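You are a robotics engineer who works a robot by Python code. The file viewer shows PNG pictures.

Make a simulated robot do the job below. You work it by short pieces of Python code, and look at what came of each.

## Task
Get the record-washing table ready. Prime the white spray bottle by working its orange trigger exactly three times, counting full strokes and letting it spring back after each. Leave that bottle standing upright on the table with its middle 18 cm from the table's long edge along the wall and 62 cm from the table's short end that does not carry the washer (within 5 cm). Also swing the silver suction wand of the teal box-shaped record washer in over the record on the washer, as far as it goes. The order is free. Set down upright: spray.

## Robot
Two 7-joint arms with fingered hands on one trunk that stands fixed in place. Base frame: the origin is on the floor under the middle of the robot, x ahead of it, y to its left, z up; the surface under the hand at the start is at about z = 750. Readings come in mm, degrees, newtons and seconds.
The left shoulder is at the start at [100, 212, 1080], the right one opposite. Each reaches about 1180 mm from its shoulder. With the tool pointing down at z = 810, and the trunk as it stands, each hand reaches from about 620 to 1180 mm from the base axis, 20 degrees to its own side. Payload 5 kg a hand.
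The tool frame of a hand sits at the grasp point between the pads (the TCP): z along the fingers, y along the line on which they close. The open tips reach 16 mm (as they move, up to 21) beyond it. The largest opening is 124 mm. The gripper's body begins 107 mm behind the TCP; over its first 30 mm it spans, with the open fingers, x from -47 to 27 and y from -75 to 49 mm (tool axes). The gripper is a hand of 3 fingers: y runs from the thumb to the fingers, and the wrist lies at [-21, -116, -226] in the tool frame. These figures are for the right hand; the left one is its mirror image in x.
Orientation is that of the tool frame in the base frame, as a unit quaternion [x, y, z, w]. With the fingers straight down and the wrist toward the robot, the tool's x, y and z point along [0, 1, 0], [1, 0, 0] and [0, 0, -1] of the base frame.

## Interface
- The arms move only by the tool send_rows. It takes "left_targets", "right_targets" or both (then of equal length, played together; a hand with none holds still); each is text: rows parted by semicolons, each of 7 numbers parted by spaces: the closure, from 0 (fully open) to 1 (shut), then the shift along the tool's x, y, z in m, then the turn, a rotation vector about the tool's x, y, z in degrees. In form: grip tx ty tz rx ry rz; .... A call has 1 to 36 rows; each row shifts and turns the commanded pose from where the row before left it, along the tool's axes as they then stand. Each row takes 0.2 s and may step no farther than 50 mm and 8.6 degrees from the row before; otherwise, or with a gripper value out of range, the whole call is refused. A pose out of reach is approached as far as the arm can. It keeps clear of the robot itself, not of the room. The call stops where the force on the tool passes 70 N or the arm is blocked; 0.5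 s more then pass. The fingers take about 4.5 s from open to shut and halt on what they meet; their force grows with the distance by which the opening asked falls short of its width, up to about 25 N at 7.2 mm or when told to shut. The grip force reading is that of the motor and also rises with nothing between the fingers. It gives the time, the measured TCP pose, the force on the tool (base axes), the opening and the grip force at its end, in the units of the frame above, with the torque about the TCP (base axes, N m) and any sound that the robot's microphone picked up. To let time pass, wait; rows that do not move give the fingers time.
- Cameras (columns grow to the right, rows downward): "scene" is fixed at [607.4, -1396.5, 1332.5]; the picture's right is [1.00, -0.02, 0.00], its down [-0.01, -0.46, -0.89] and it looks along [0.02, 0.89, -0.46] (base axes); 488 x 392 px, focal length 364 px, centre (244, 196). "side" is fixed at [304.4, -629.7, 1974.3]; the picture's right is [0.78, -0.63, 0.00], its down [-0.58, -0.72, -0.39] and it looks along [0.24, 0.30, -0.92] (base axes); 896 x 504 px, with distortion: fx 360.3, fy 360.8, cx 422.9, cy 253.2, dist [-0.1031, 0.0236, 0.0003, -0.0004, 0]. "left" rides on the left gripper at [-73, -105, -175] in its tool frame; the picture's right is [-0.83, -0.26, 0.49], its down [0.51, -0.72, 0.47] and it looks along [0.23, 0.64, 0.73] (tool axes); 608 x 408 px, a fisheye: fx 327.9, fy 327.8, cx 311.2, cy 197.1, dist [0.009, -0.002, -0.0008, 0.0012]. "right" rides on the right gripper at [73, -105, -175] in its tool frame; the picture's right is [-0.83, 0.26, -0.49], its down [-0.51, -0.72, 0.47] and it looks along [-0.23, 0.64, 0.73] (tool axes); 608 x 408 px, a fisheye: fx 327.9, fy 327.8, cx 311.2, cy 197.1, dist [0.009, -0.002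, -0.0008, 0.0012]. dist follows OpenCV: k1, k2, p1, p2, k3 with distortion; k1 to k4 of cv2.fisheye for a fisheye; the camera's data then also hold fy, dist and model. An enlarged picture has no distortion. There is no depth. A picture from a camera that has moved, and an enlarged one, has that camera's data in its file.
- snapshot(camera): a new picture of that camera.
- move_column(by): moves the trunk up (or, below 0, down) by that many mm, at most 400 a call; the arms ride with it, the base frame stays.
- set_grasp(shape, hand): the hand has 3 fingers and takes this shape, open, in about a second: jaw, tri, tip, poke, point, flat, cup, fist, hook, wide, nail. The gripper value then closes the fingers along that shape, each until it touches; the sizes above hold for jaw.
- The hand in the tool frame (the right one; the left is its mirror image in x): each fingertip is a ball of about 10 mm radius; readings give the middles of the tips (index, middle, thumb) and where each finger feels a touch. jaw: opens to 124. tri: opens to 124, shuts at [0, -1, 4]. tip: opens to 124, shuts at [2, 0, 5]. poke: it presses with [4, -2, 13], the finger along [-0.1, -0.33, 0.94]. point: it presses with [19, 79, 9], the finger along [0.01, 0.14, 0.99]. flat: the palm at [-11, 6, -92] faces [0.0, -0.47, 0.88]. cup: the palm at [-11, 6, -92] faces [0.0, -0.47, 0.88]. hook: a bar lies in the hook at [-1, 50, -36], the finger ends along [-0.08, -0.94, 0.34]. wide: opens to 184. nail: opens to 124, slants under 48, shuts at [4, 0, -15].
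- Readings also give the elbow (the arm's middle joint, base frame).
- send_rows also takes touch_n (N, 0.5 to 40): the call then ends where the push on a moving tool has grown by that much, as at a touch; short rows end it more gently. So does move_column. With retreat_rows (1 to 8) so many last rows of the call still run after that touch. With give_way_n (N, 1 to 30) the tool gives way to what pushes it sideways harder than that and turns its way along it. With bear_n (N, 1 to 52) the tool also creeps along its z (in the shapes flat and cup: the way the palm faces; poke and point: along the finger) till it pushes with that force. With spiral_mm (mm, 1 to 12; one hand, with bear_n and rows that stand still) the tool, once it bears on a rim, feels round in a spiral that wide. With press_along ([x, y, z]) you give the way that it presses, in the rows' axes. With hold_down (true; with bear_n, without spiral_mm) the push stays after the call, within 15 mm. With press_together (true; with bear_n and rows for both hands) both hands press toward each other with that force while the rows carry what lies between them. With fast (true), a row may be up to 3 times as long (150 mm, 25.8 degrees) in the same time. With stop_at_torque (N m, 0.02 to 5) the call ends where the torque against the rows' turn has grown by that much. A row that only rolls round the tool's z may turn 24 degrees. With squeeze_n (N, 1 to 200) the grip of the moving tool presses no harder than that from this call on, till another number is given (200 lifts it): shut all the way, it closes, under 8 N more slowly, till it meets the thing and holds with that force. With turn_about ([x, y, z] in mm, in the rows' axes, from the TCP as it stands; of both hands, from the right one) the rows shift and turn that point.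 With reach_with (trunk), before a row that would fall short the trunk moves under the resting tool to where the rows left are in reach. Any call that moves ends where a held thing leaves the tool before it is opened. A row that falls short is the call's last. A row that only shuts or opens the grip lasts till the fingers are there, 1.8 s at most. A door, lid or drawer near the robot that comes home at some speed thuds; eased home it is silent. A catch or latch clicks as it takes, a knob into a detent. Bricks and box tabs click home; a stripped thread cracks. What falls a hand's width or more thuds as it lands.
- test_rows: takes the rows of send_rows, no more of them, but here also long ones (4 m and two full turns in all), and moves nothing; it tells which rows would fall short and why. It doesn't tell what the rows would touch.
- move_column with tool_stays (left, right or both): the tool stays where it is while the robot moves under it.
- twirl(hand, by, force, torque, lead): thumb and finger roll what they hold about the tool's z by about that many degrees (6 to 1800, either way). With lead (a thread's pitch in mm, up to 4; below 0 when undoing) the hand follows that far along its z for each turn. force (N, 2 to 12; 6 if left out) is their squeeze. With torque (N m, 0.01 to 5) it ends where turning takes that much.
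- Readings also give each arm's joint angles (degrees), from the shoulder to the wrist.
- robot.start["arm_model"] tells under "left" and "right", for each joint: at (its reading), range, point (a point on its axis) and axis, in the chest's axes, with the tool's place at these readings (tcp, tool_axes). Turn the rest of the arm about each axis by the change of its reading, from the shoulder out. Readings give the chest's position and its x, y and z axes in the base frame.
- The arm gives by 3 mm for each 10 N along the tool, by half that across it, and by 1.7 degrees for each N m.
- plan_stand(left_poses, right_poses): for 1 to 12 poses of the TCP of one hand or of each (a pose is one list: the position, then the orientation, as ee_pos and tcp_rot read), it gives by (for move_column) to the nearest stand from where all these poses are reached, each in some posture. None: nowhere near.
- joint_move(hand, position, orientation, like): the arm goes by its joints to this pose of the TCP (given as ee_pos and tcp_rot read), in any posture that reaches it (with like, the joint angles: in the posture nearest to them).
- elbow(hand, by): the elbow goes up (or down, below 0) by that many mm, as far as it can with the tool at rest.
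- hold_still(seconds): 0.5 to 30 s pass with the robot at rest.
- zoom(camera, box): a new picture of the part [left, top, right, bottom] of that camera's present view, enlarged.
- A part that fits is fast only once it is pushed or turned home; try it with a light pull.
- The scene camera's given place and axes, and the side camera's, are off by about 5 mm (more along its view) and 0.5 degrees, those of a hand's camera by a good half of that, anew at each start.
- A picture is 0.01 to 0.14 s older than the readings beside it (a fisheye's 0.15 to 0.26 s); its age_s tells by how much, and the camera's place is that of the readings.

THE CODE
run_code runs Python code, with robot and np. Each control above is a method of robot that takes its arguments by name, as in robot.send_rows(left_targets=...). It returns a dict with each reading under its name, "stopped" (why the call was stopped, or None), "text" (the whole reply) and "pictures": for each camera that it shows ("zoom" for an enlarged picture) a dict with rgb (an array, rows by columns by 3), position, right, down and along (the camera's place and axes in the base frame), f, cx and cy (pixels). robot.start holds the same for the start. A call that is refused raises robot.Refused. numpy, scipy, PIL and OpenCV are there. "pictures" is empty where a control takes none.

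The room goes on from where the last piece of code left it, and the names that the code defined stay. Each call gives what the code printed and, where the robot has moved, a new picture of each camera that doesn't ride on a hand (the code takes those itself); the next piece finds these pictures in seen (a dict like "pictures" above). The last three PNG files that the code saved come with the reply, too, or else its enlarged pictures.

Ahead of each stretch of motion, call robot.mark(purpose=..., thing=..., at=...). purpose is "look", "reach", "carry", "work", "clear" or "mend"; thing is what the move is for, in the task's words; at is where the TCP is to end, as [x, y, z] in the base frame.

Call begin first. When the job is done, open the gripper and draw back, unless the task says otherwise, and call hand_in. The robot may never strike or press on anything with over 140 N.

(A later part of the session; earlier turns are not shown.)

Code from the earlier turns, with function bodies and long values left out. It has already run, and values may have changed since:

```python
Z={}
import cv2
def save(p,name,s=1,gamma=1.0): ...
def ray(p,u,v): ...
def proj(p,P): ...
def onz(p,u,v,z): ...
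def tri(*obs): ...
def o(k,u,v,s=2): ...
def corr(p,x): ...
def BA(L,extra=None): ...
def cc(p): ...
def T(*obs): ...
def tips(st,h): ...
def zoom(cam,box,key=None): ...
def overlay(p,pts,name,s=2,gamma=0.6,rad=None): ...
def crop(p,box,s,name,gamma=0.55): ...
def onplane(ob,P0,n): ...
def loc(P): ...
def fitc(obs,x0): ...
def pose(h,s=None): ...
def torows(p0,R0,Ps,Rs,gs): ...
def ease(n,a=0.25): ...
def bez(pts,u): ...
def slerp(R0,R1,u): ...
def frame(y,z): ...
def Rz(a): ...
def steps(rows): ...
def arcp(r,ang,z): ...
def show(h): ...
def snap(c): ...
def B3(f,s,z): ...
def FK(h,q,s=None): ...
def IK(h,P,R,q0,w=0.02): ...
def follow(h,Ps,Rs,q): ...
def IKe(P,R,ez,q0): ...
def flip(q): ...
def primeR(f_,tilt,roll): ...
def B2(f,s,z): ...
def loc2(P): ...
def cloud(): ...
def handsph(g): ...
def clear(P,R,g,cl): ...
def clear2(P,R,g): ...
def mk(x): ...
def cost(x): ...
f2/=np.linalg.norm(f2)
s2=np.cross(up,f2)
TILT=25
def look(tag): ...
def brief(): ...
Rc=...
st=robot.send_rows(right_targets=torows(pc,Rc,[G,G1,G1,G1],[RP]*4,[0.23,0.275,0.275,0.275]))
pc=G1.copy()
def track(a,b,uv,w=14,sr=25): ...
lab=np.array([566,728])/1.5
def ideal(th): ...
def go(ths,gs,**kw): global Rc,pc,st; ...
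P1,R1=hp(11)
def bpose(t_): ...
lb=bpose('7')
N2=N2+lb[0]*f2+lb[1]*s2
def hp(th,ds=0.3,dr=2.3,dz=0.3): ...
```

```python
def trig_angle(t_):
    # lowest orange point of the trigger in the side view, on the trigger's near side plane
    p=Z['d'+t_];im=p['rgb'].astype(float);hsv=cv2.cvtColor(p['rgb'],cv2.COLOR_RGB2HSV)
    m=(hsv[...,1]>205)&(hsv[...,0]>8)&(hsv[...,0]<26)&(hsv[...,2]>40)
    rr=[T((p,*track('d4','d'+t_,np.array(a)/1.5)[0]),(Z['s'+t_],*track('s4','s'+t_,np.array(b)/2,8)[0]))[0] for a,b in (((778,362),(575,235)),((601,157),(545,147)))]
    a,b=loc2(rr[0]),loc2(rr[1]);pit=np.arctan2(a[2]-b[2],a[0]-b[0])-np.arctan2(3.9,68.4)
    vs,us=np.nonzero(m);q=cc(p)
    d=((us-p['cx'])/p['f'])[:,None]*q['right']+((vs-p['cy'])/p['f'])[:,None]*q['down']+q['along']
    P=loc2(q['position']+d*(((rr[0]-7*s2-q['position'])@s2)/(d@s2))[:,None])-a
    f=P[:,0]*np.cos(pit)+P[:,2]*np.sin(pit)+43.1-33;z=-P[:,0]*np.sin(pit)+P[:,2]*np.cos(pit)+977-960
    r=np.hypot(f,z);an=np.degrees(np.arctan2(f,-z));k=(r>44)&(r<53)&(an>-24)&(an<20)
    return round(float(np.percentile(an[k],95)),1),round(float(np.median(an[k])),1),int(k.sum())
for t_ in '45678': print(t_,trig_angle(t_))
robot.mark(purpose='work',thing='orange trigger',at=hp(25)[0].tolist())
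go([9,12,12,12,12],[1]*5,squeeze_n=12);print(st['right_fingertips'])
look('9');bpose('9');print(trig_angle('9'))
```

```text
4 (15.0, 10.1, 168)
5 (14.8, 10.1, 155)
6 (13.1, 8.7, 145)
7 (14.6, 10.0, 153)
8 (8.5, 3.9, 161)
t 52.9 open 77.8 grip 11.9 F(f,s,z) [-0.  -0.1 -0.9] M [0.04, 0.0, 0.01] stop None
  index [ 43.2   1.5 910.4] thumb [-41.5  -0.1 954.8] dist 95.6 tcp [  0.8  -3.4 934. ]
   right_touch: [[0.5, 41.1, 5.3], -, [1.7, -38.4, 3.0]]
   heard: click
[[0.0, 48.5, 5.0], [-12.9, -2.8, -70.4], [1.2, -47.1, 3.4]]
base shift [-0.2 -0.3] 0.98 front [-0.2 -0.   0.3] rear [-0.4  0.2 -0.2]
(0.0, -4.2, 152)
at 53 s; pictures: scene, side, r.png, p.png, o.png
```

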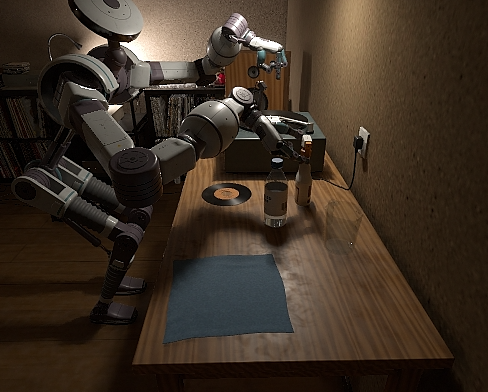

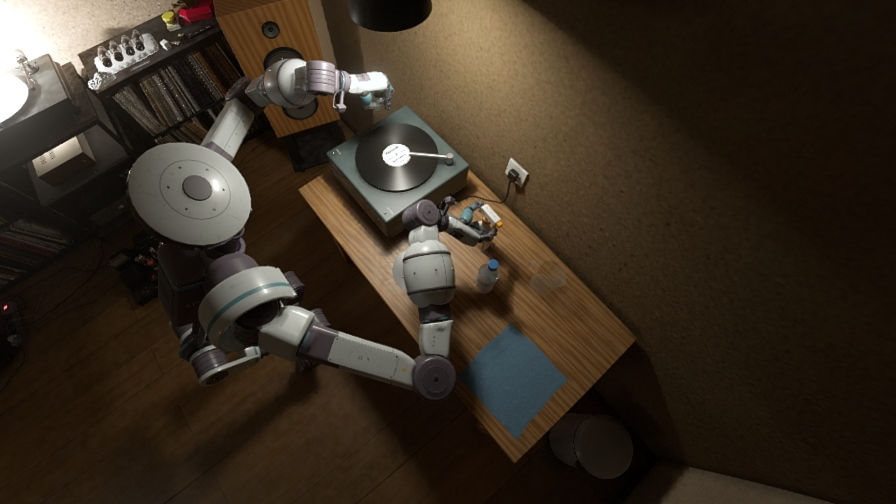

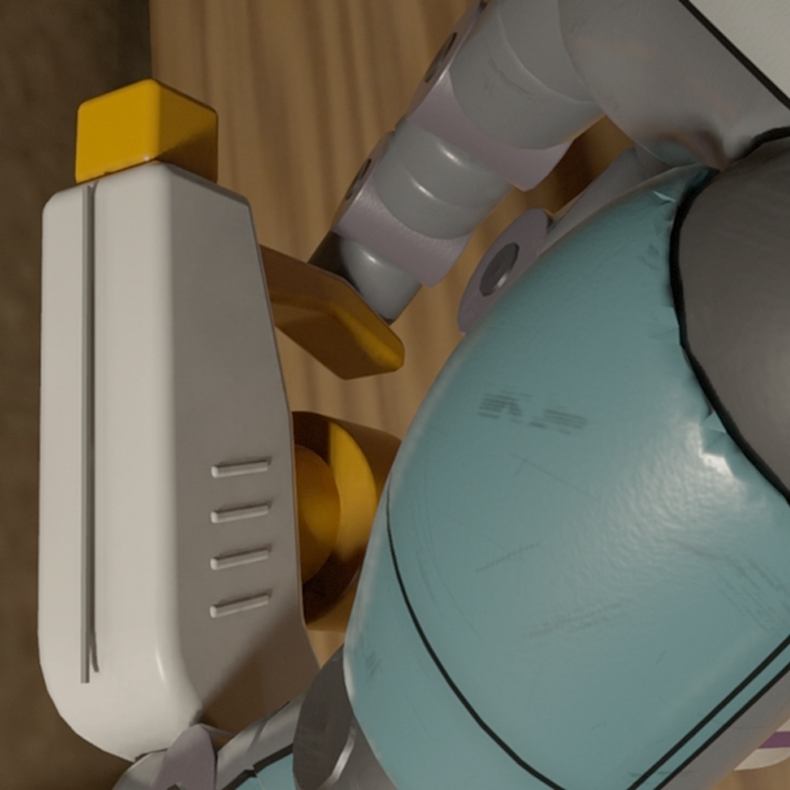

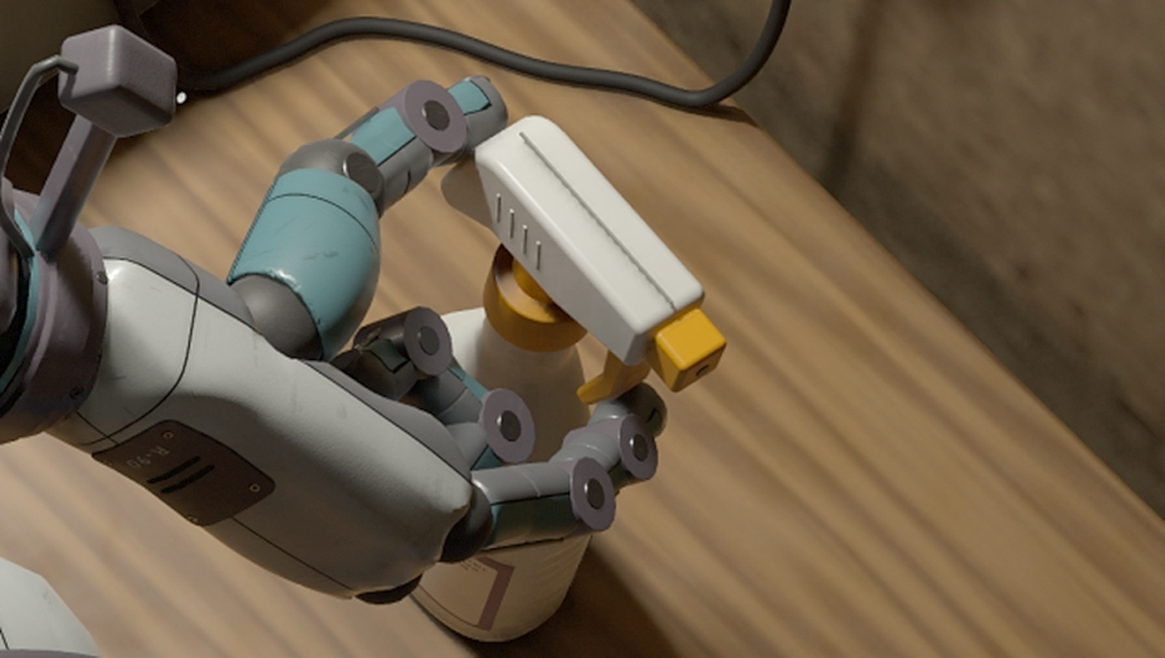

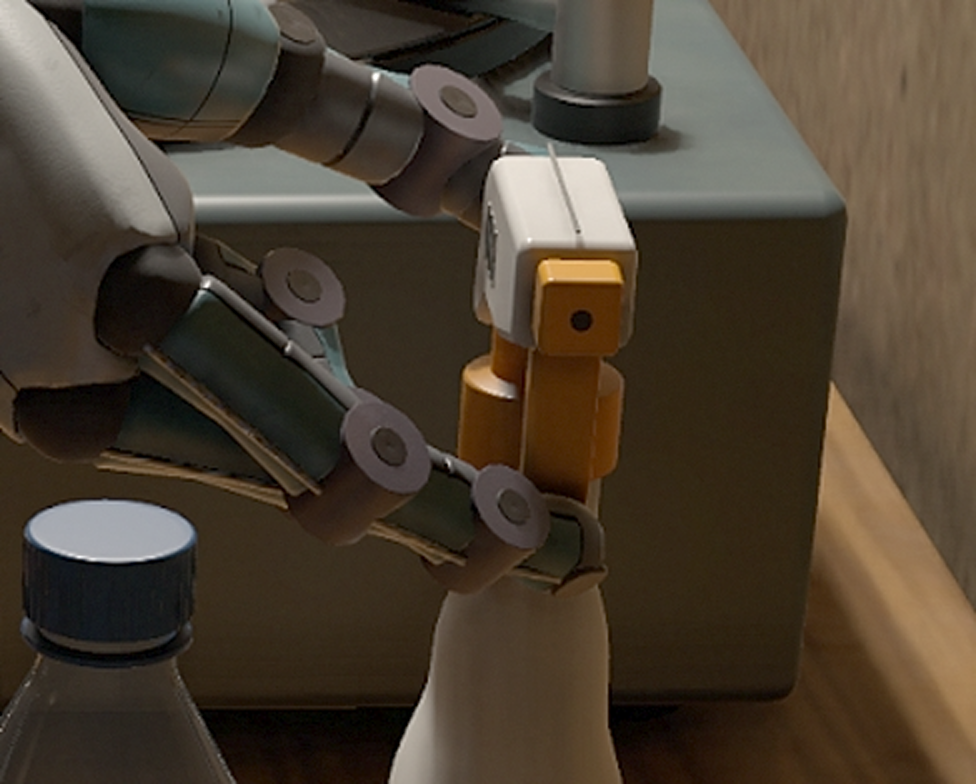

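```python
robot.mark(purpose='work',thing='orange trigger',at=hp(20)[0].tolist())
go([15,18,18,18,18],[1]*5,squeeze_n=17);print(st['right_fingertips'])
look('10');bpose('10');print(trig_angle('10'))
```

```text
t 54.0 open 70.8 grip 17.1 F(f,s,z) [ 0.3 -0.6 -0.3] M [0.04, 0.0, 0.02] stop None
  index [ 38.9   2.5 910.3] thumb [-41.1   1.4 953.1] dist 90.7 tcp [ -0.5  -2.1 933.9]
   right_touch: [[-0.1, 39.8, 4.5], -, [2.4, -38.1, 2.8]]
[[-0.6, 45.9, 5.0], [-12.9, -2.8, -70.4], [0.0, -44.8, 4.1]]
base shift [-0.  0.] 0.98 front [-0.6  0.4  0.1] rear [-0.2  0.   0.3]
(-4.6, -9.4, 163)
at 54 s; pictures: scene, side, r.png, p.png, o.png
```

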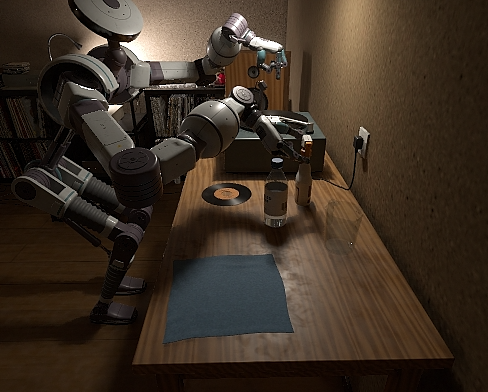

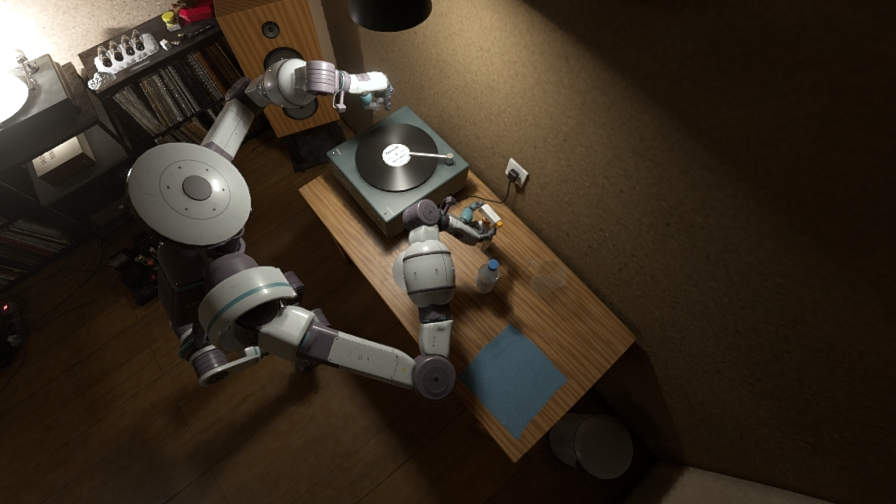

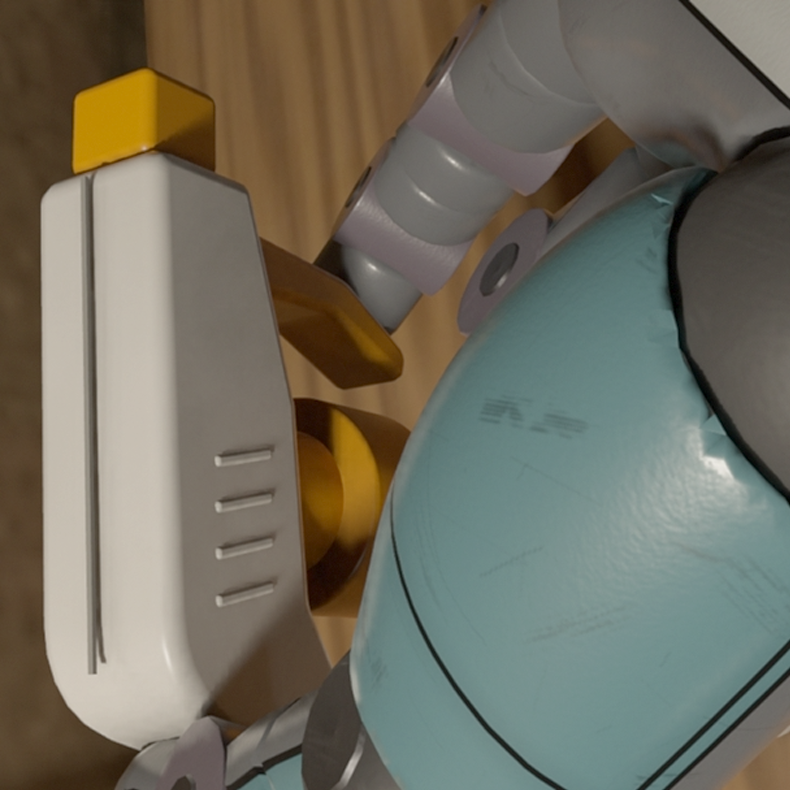

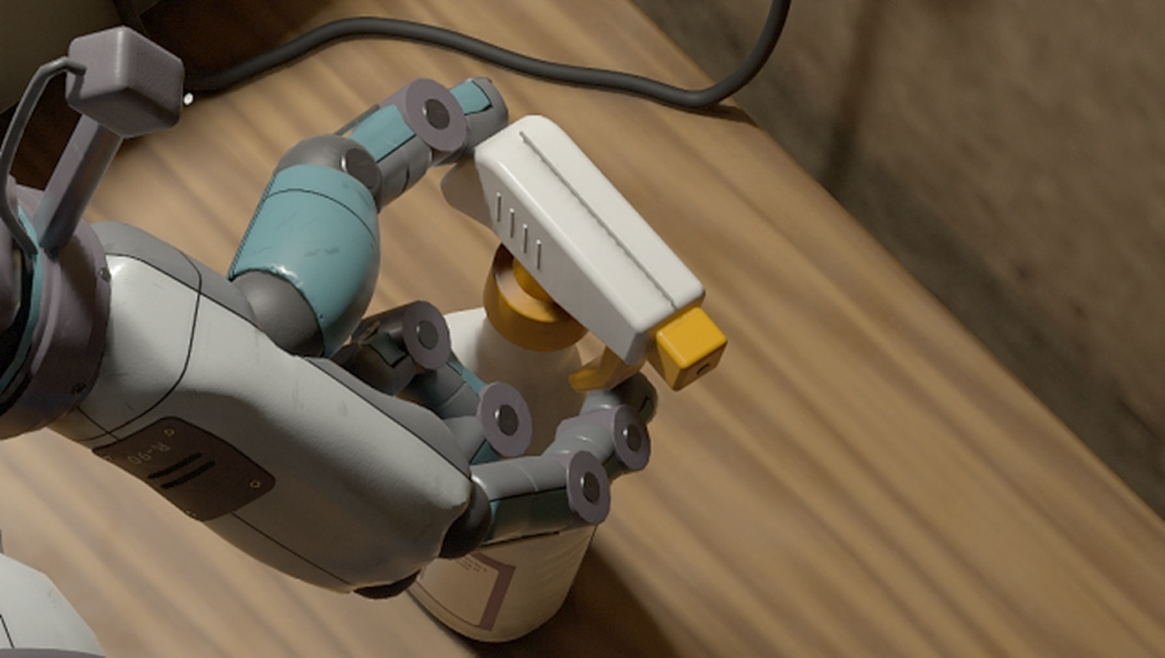

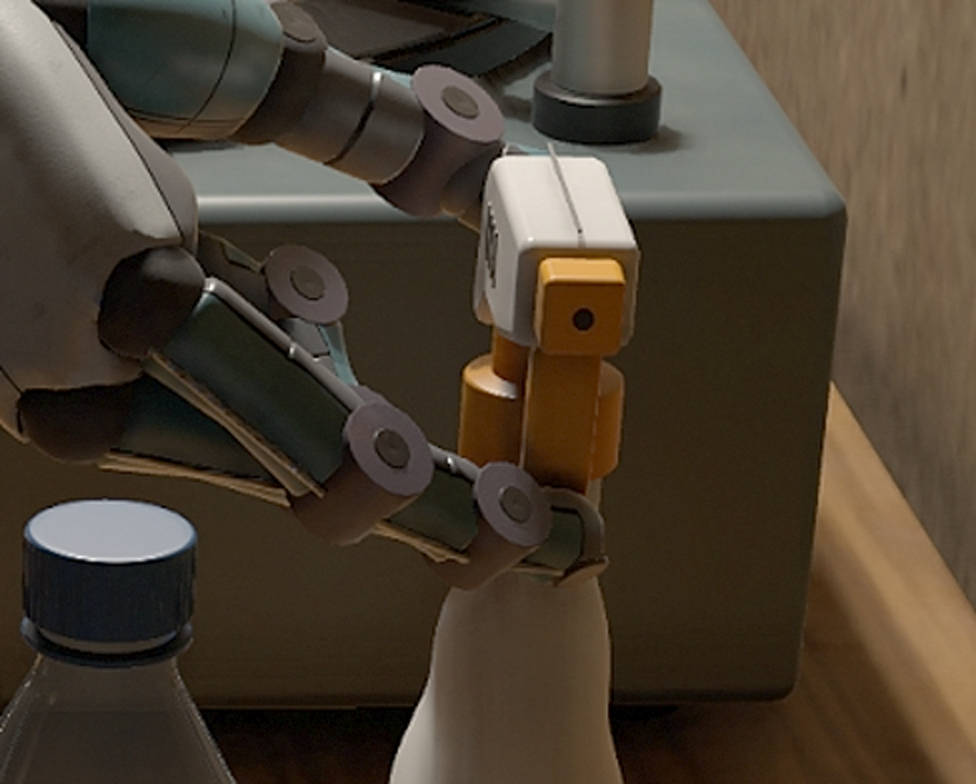

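```python
robot.mark(purpose='work',thing='orange trigger',at=hp(19)[0].tolist())
go([19,19,19,19],[1]*4,squeeze_n=21);print(st['right_fingertips'])
look('11');bpose('11');print(trig_angle('11'))
```

```text
t 54.9 open 70.1 grip 20.7 F(f,s,z) [ 1.  -0.3  0.2] M [-0.02, -0.02, 0.05] stop None
  index [ 38.2   2.6 909.8] thumb [-41.4   1.2 953.3] dist 90.7 tcp [ -1.   -2.1 933.7]
   right_touch: [[-0.7, 39.0, 5.3], -, [2.5, -37.4, 3.4]]
[[-0.6, 45.9, 5.0], [-12.9, -2.8, -70.4], [0.0, -44.8, 4.1]]
base shift [-0.  0.] 0.98 front [-1.1  0.3  0.3] rear [-1.1  0.  -0.1]
(-5.1, -9.7, 146)
at 55 s; pictures: scene, side, r.png, p.png, o.png
```

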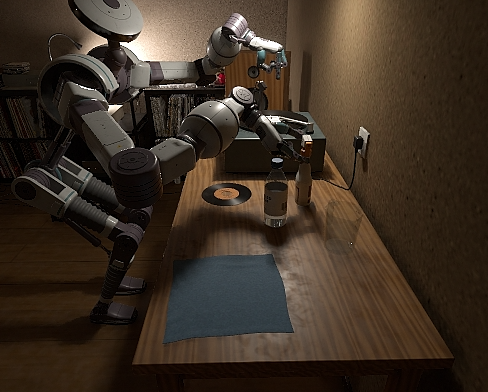

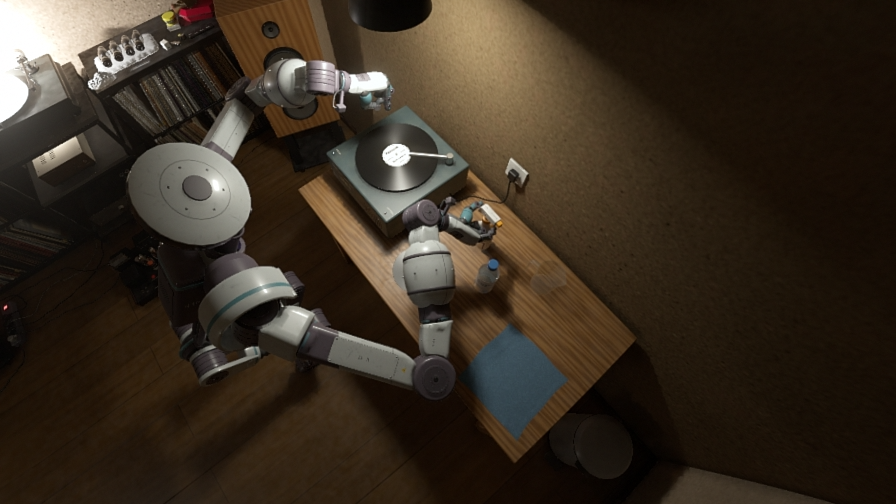

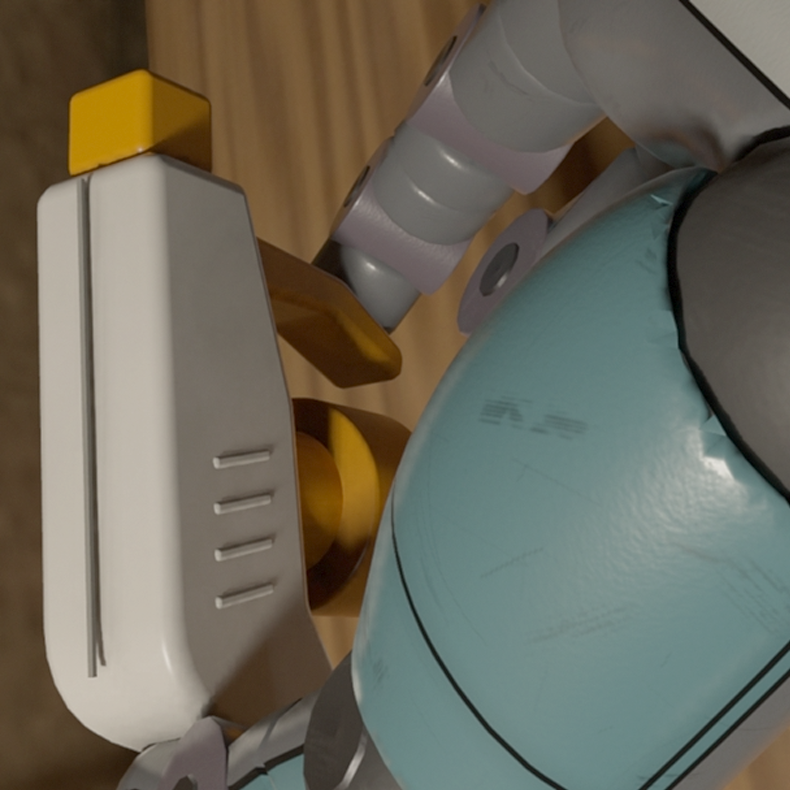

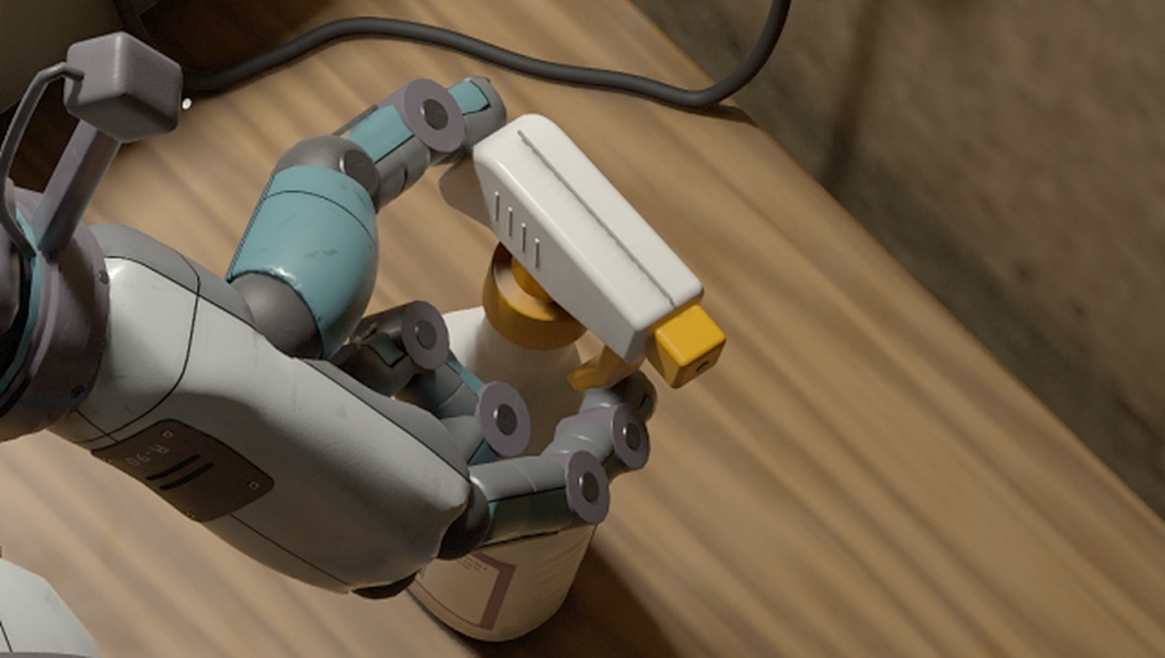

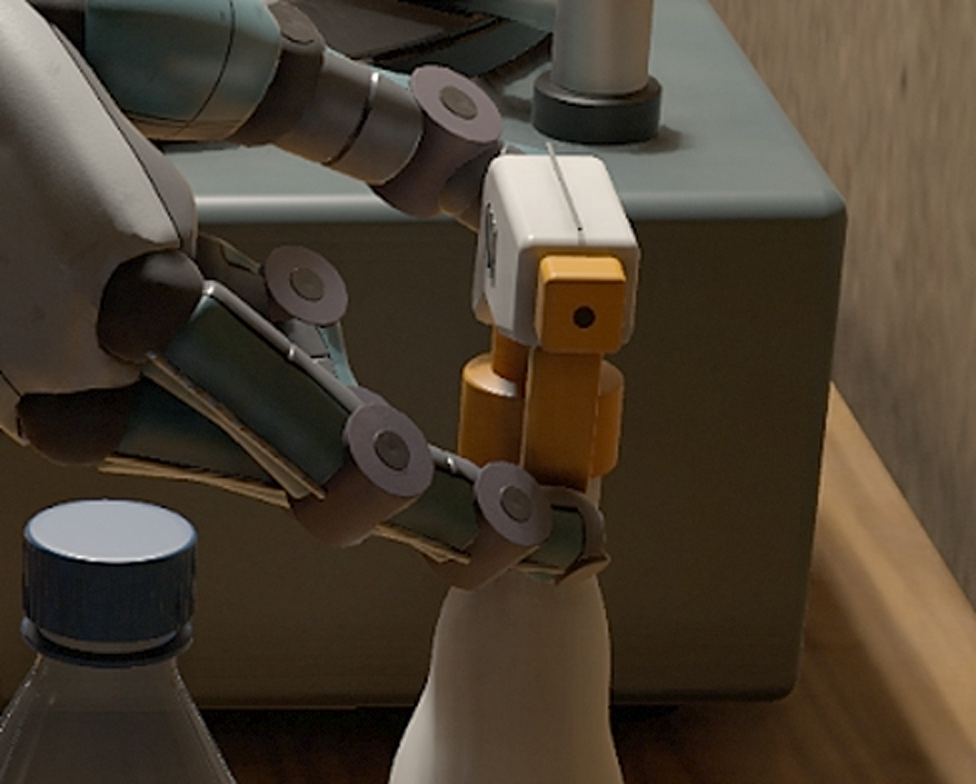

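```python
print(list(st['pictures']))
LOG=[]
def q(ths,gs,**kw):
    global st,pc,Rc
    PR=[hp(t) if np.isscalar(t) else t for t in ths]
    st=robot.send_rows(right_targets=torows(pc,Rc,[p for p,_ in PR],[r for _,r in PR],gs),**kw);pc,Rc=PR[-1]
    ft=np.array(st['right_fingertips']);d=np.linalg.norm(ft[0]-ft[2])
    LOG.append((st['time_s'],gs[-1],kw,st['right_opening'],st['right_grip_force'],round(float(d),1),float(ft[1,2]),st.get('right_touch'),st.get('heard'),st['stopped']))
    return d
robot.mark(purpose='work',thing='orange trigger',at=hp(0)[0].tolist())
q([8],[1],squeeze_n=3);q([0],[1]);q([0],[1]);q([0],[1])
for l in LOG: print(l)
brief();look('12');bpose('12');print(trig_angle('12'))
```

```text
[]
(55.6, 1, {'squeeze_n': 3}, 73.0, 5.4, 94.7, -70.4, [[0.1, 42.0, 4.2], None, [2.5, -38.9, 3.2]], None, None)
(56.3, 1, {}, 77.3, 3.3, 101.9, -67.3, [[-1.6, 43.8, 4.8], None, [1.1, -41.3, 3.8]], None, None)
(56.7, 1, {}, 78.1, 2.9, 102.1, -65.6, [[-2.6, 44.2, 4.3], None, [0.8, -41.8, 3.1]], None, None)
(57.0, 1, {}, 78.1, 2.9, 102.1, -65.6, [[-2.5, 43.8, 5.5], None, [1.2, -42.1, 2.9]], None, None)
t 57.0 open 78.1 grip 2.9 F(f,s,z) [ 1.1 -0.  -0.8] M [0.0, 0.0, 0.0] stop None
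  index [ 51.6   1.4 912. ] thumb [-41.5  -1.5 953.8] dist 102.1 tcp [  5.4  -2.7 935.6]
   right_touch: [[-2.5, 43.8, 5.5], -, [1.2, -42.1, 2.9]]
base shift [ 3.7 -0.2] 0.97 front [ 0.3 -0.2  1.2] rear [ 0.4 -0.4  0. ]
(8.4, 4.0, 160)
at 57 s; pictures: scene, side, r.png, p.png, o.png
```

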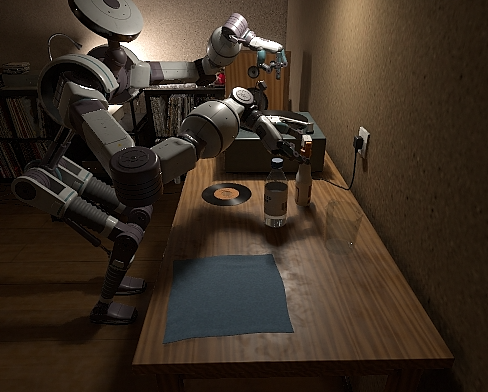

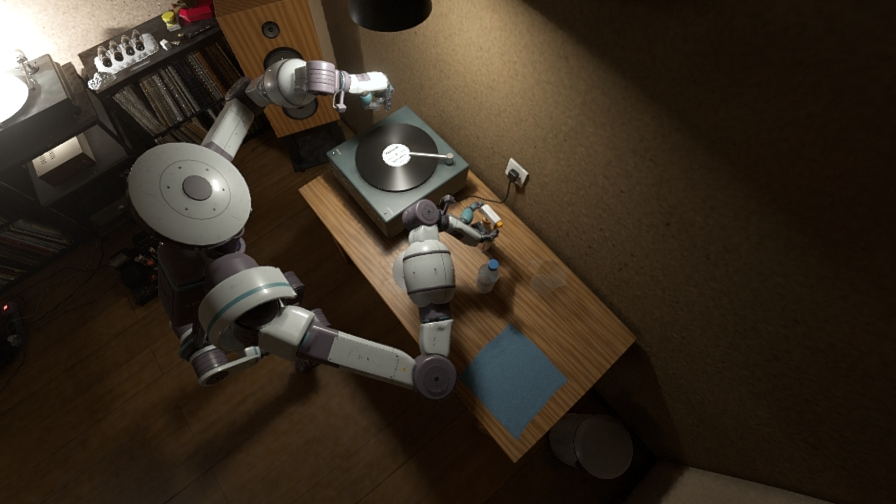

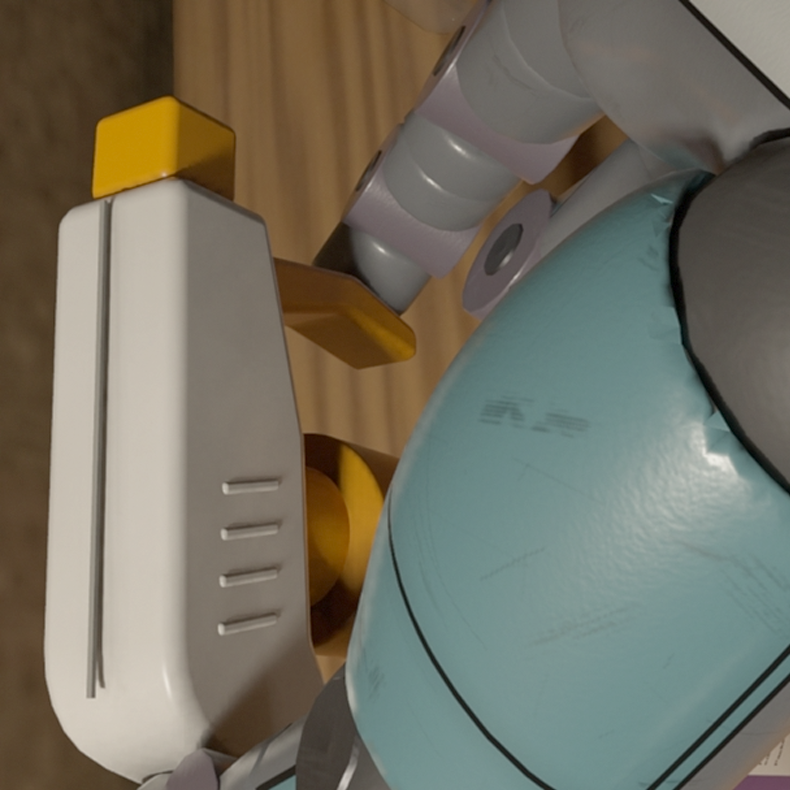

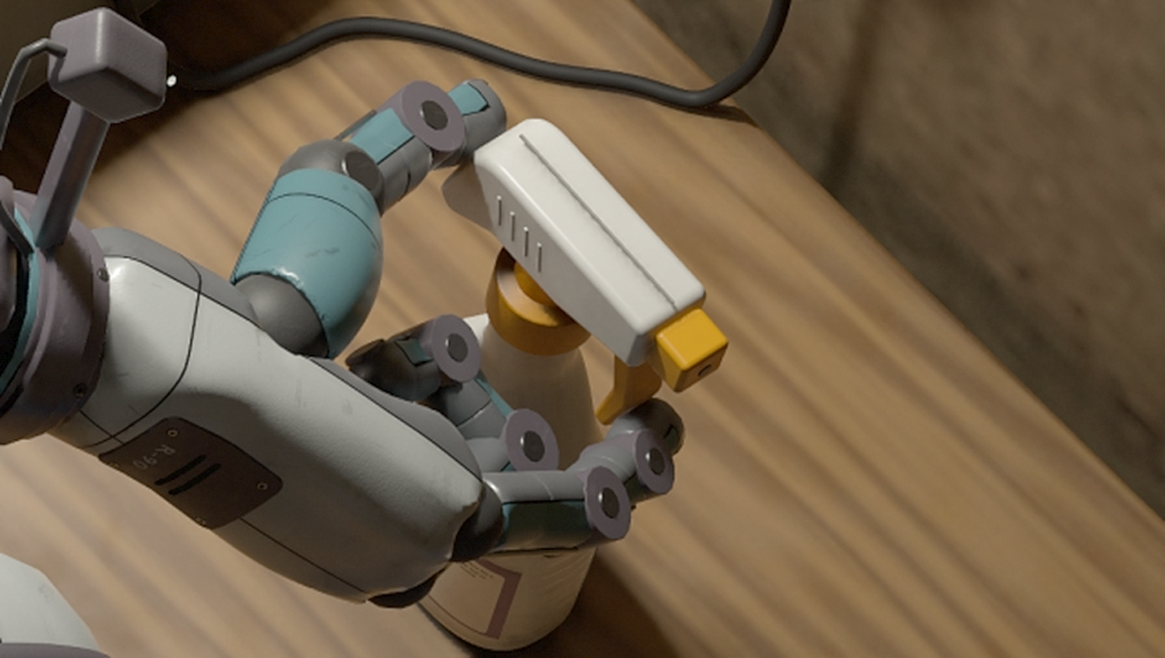

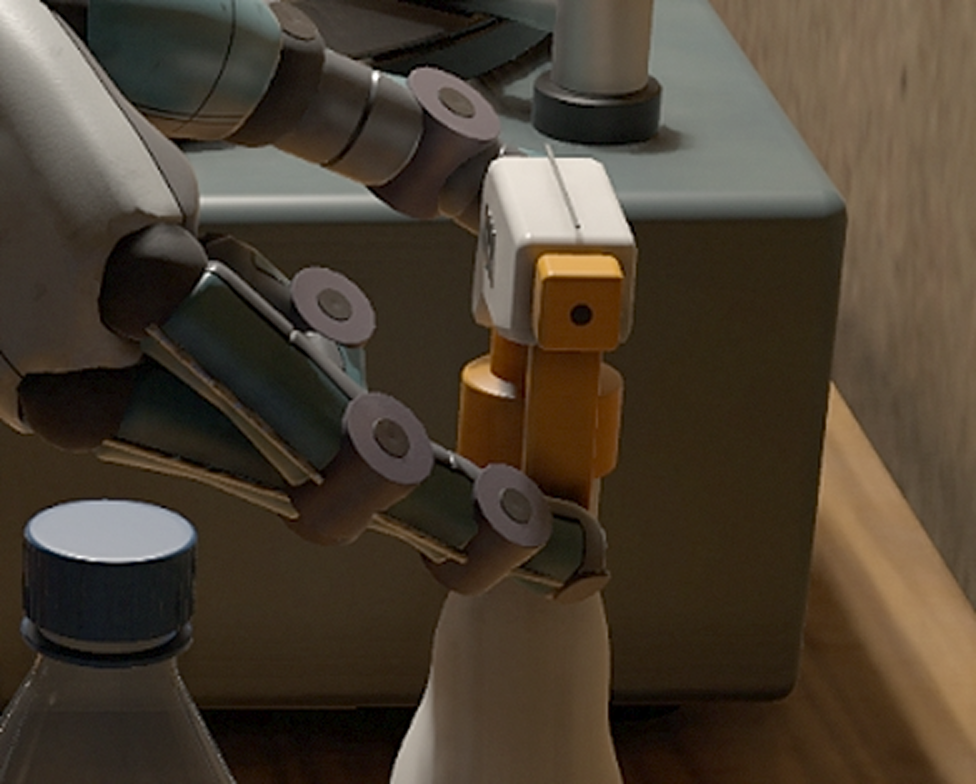

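```python
LOG=[]
N2=N2+2.5*f2
robot.mark(purpose='work',thing='orange trigger',at=hp(0)[0].tolist())
q([0],[0.23]);q([0],[0.23]);q([0],[0.23])
for l in LOG: print(l)
brief();look('13');bpose('13');print(trig_angle('13'))
```

```text
(57.7, 0.23, {}, 82.0, 0.1, 106.4, -65.6, [[-2.9, 46.0, 4.7], None, [0.4, -42.3, 2.3]], None, None)
(58.4, 0.23, {}, 92.3, 0.1, 116.7, -57.8, None, None, None)
(59.0, 0.23, {}, 95.2, 0.0, 116.7, -56.3, None, None, None)
t 59.0 open 95.2 grip 0.0 F(f,s,z) [-0.2 -0.1 -0.1] M [-0.02, 0.02, 0.03] stop None
  index [ 57.1   1.2 910.4] thumb [-49.5  -1.5 957.8] dist 116.7 tcp [  5.1  -3.6 935.3]
base shift [ 0.3 -0.6] 0.98 front [ 0.1 -0.3 -0. ] rear [-0.8  3.1 -1.5]
(13.2, 9.3, 125)
at 59 s; pictures: scene, side, r.png, p.png, o.png
```

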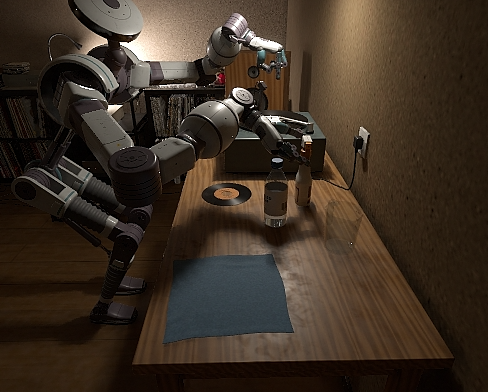

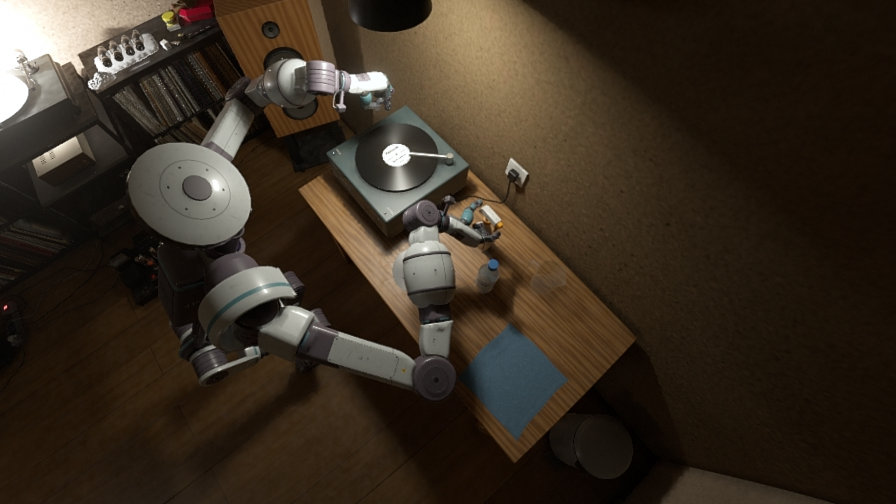

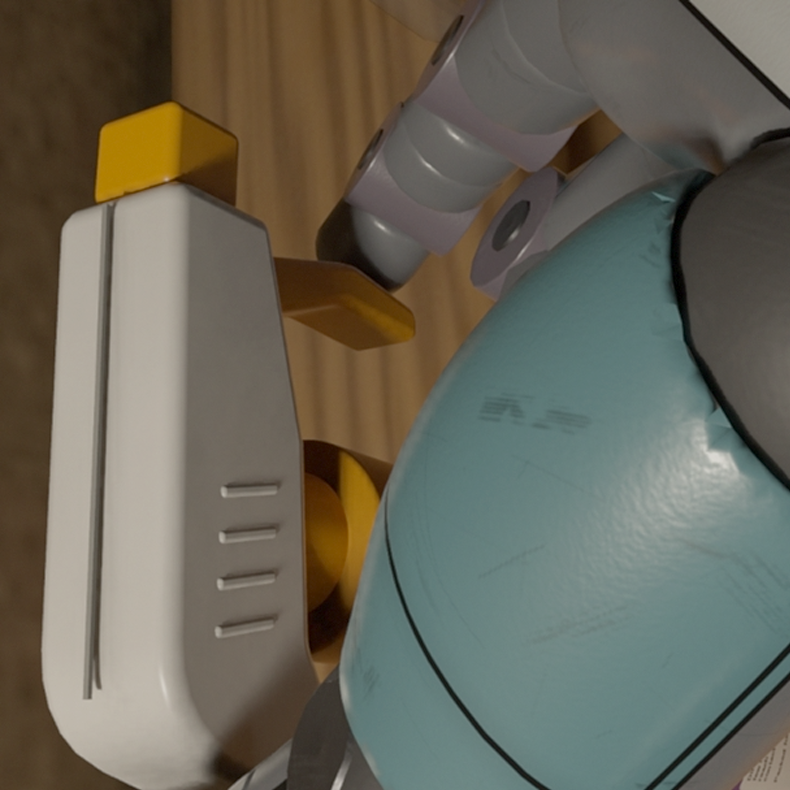

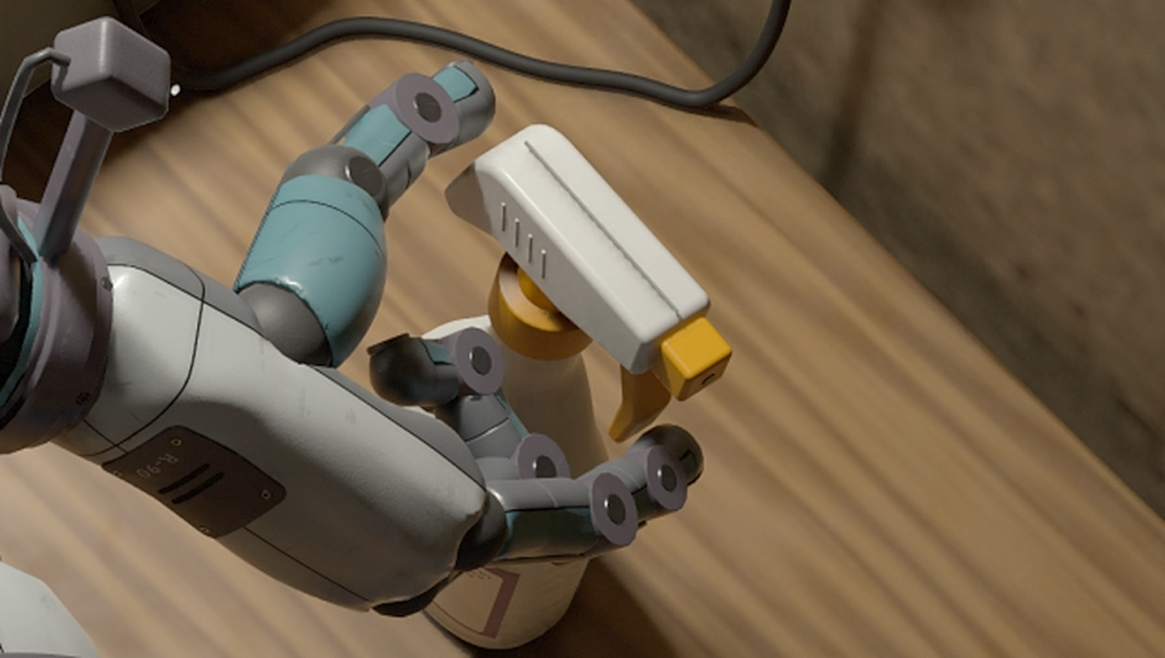

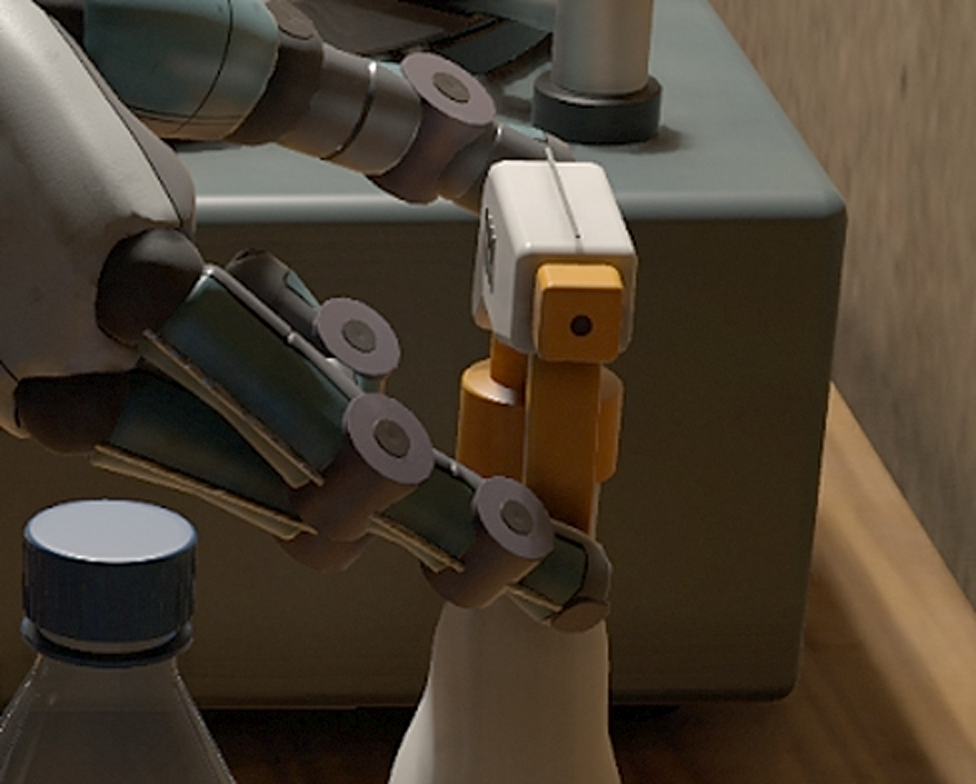

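```python
import os
print(sorted(f for f in os.listdir('.') if f.lower().endswith('.png')))
print({k:Z[k].get('age_s') for k in ('h5','d5','s5','h6','d6','s6')})
im=np.vstack([np.hstack([Z['d'+k]['rgb'][30:420,290:580] for k in ('5','6','7','13')]),np.hstack([Z['h'+k]['rgb'][60:330,160:450] for k in ('5','6','7','13')]),np.hstack([Z['s'+k]['rgb'][30:330,100:390] for k in ('5','6','7','13')])])
save(im,'o',1.3,0.7)
```

```text
['a.png', 'b.png', 'c.png', 'd.png', 'e.png', 'f.png', 'g.png', 'h.png', 'i.png', 'j.png', 'k.png', 'l.png', 'm.png', 'n.png', 'o.png', 'p.png', 'q.png', 'r.png', 's.png', 'side.png', 't.png', 'u.png']
{'h5': 0.241, 'd5': 0.076, 's5': 0.053, 'h6': 0.24, 'd6': 0.109, 's6': 0.086}
at 59 s; pictures: o.png
```

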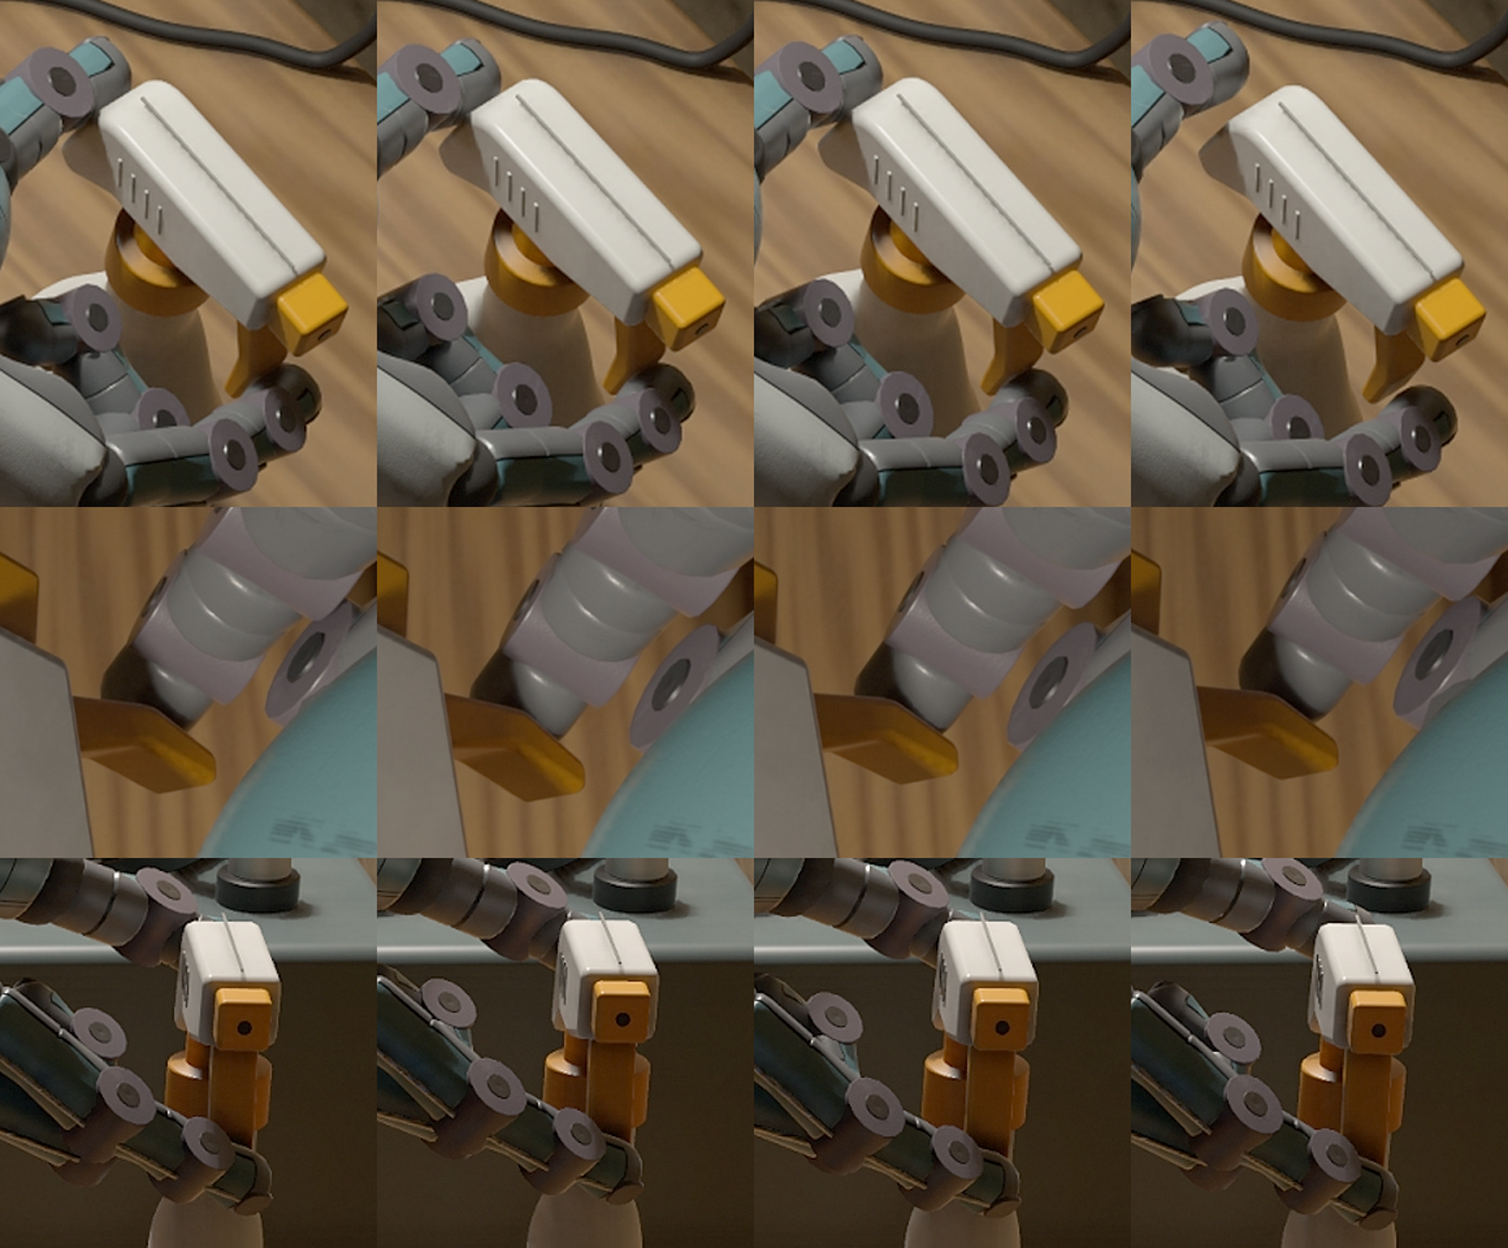

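```python
import time
LOG=[];FR=[]
robot.mark(purpose='mend',thing='orange trigger',at=hp(0)[0].tolist())
def sample():
    FR.append((st['time_s'],'h',zoom('right',[245,150,415,320])))
    for i in range(4): FR.append((st['time_s'],'d',zoom('side',[440,195,540,251])))
done=False
d=q([1.5],[0.275],squeeze_n=200)
for k in range(3):
    if st['right_grip_force']>=14 and d<98.5:
        q([12,19,19,19],[1]*4,squeeze_n=18);done=True;break
    sample()
    if k<2: d=q([1.5],[0.275])
for l in LOG: print(l)
print(done);brief()
tiles=[f[2]['rgb'][60:330,160:430] if f[1]=='h' else f[2]['rgb'][140:410,330:600] for f in FR]
if tiles: save(np.vstack([np.hstack(tiles[i:i+5]) for i in range(0,len(tiles),5)]),'o',1.1,0.7)
```

```text
(59.7, 0.275, {'squeeze_n': 200}, 92.8, 11.1, 107.7, -56.3, [[-1.4, 46.9, 5.4], None, None], None, None)
(60.4, 0.275, {}, 88.0, 2.1, 105.9, -64.7, [[-1.9, 46.0, 6.7], None, [1.5, -42.7, 2.8]], None, None)
(61.1, 0.275, {}, 88.3, 0.8, 108.5, -60.9, [[-2.7, 45.7, 6.5], None, [2.3, -43.0, 3.0]], None, None)
False
t 61.1 open 88.3 grip 0.8 F(f,s,z) [1.1 0.5 0.2] M [-0.04, 0.01, 0.0] stop None
  index [ 52.9   3.6 911. ] thumb [-46.2   1.3 955.2] dist 108.5 tcp [  4.5  -2.2 935. ]
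   right_touch: [[-2.7, 45.7, 6.5], -, [2.3, -43.0, 3.0]]
at 61 s; pictures: scene, side, o.png
```

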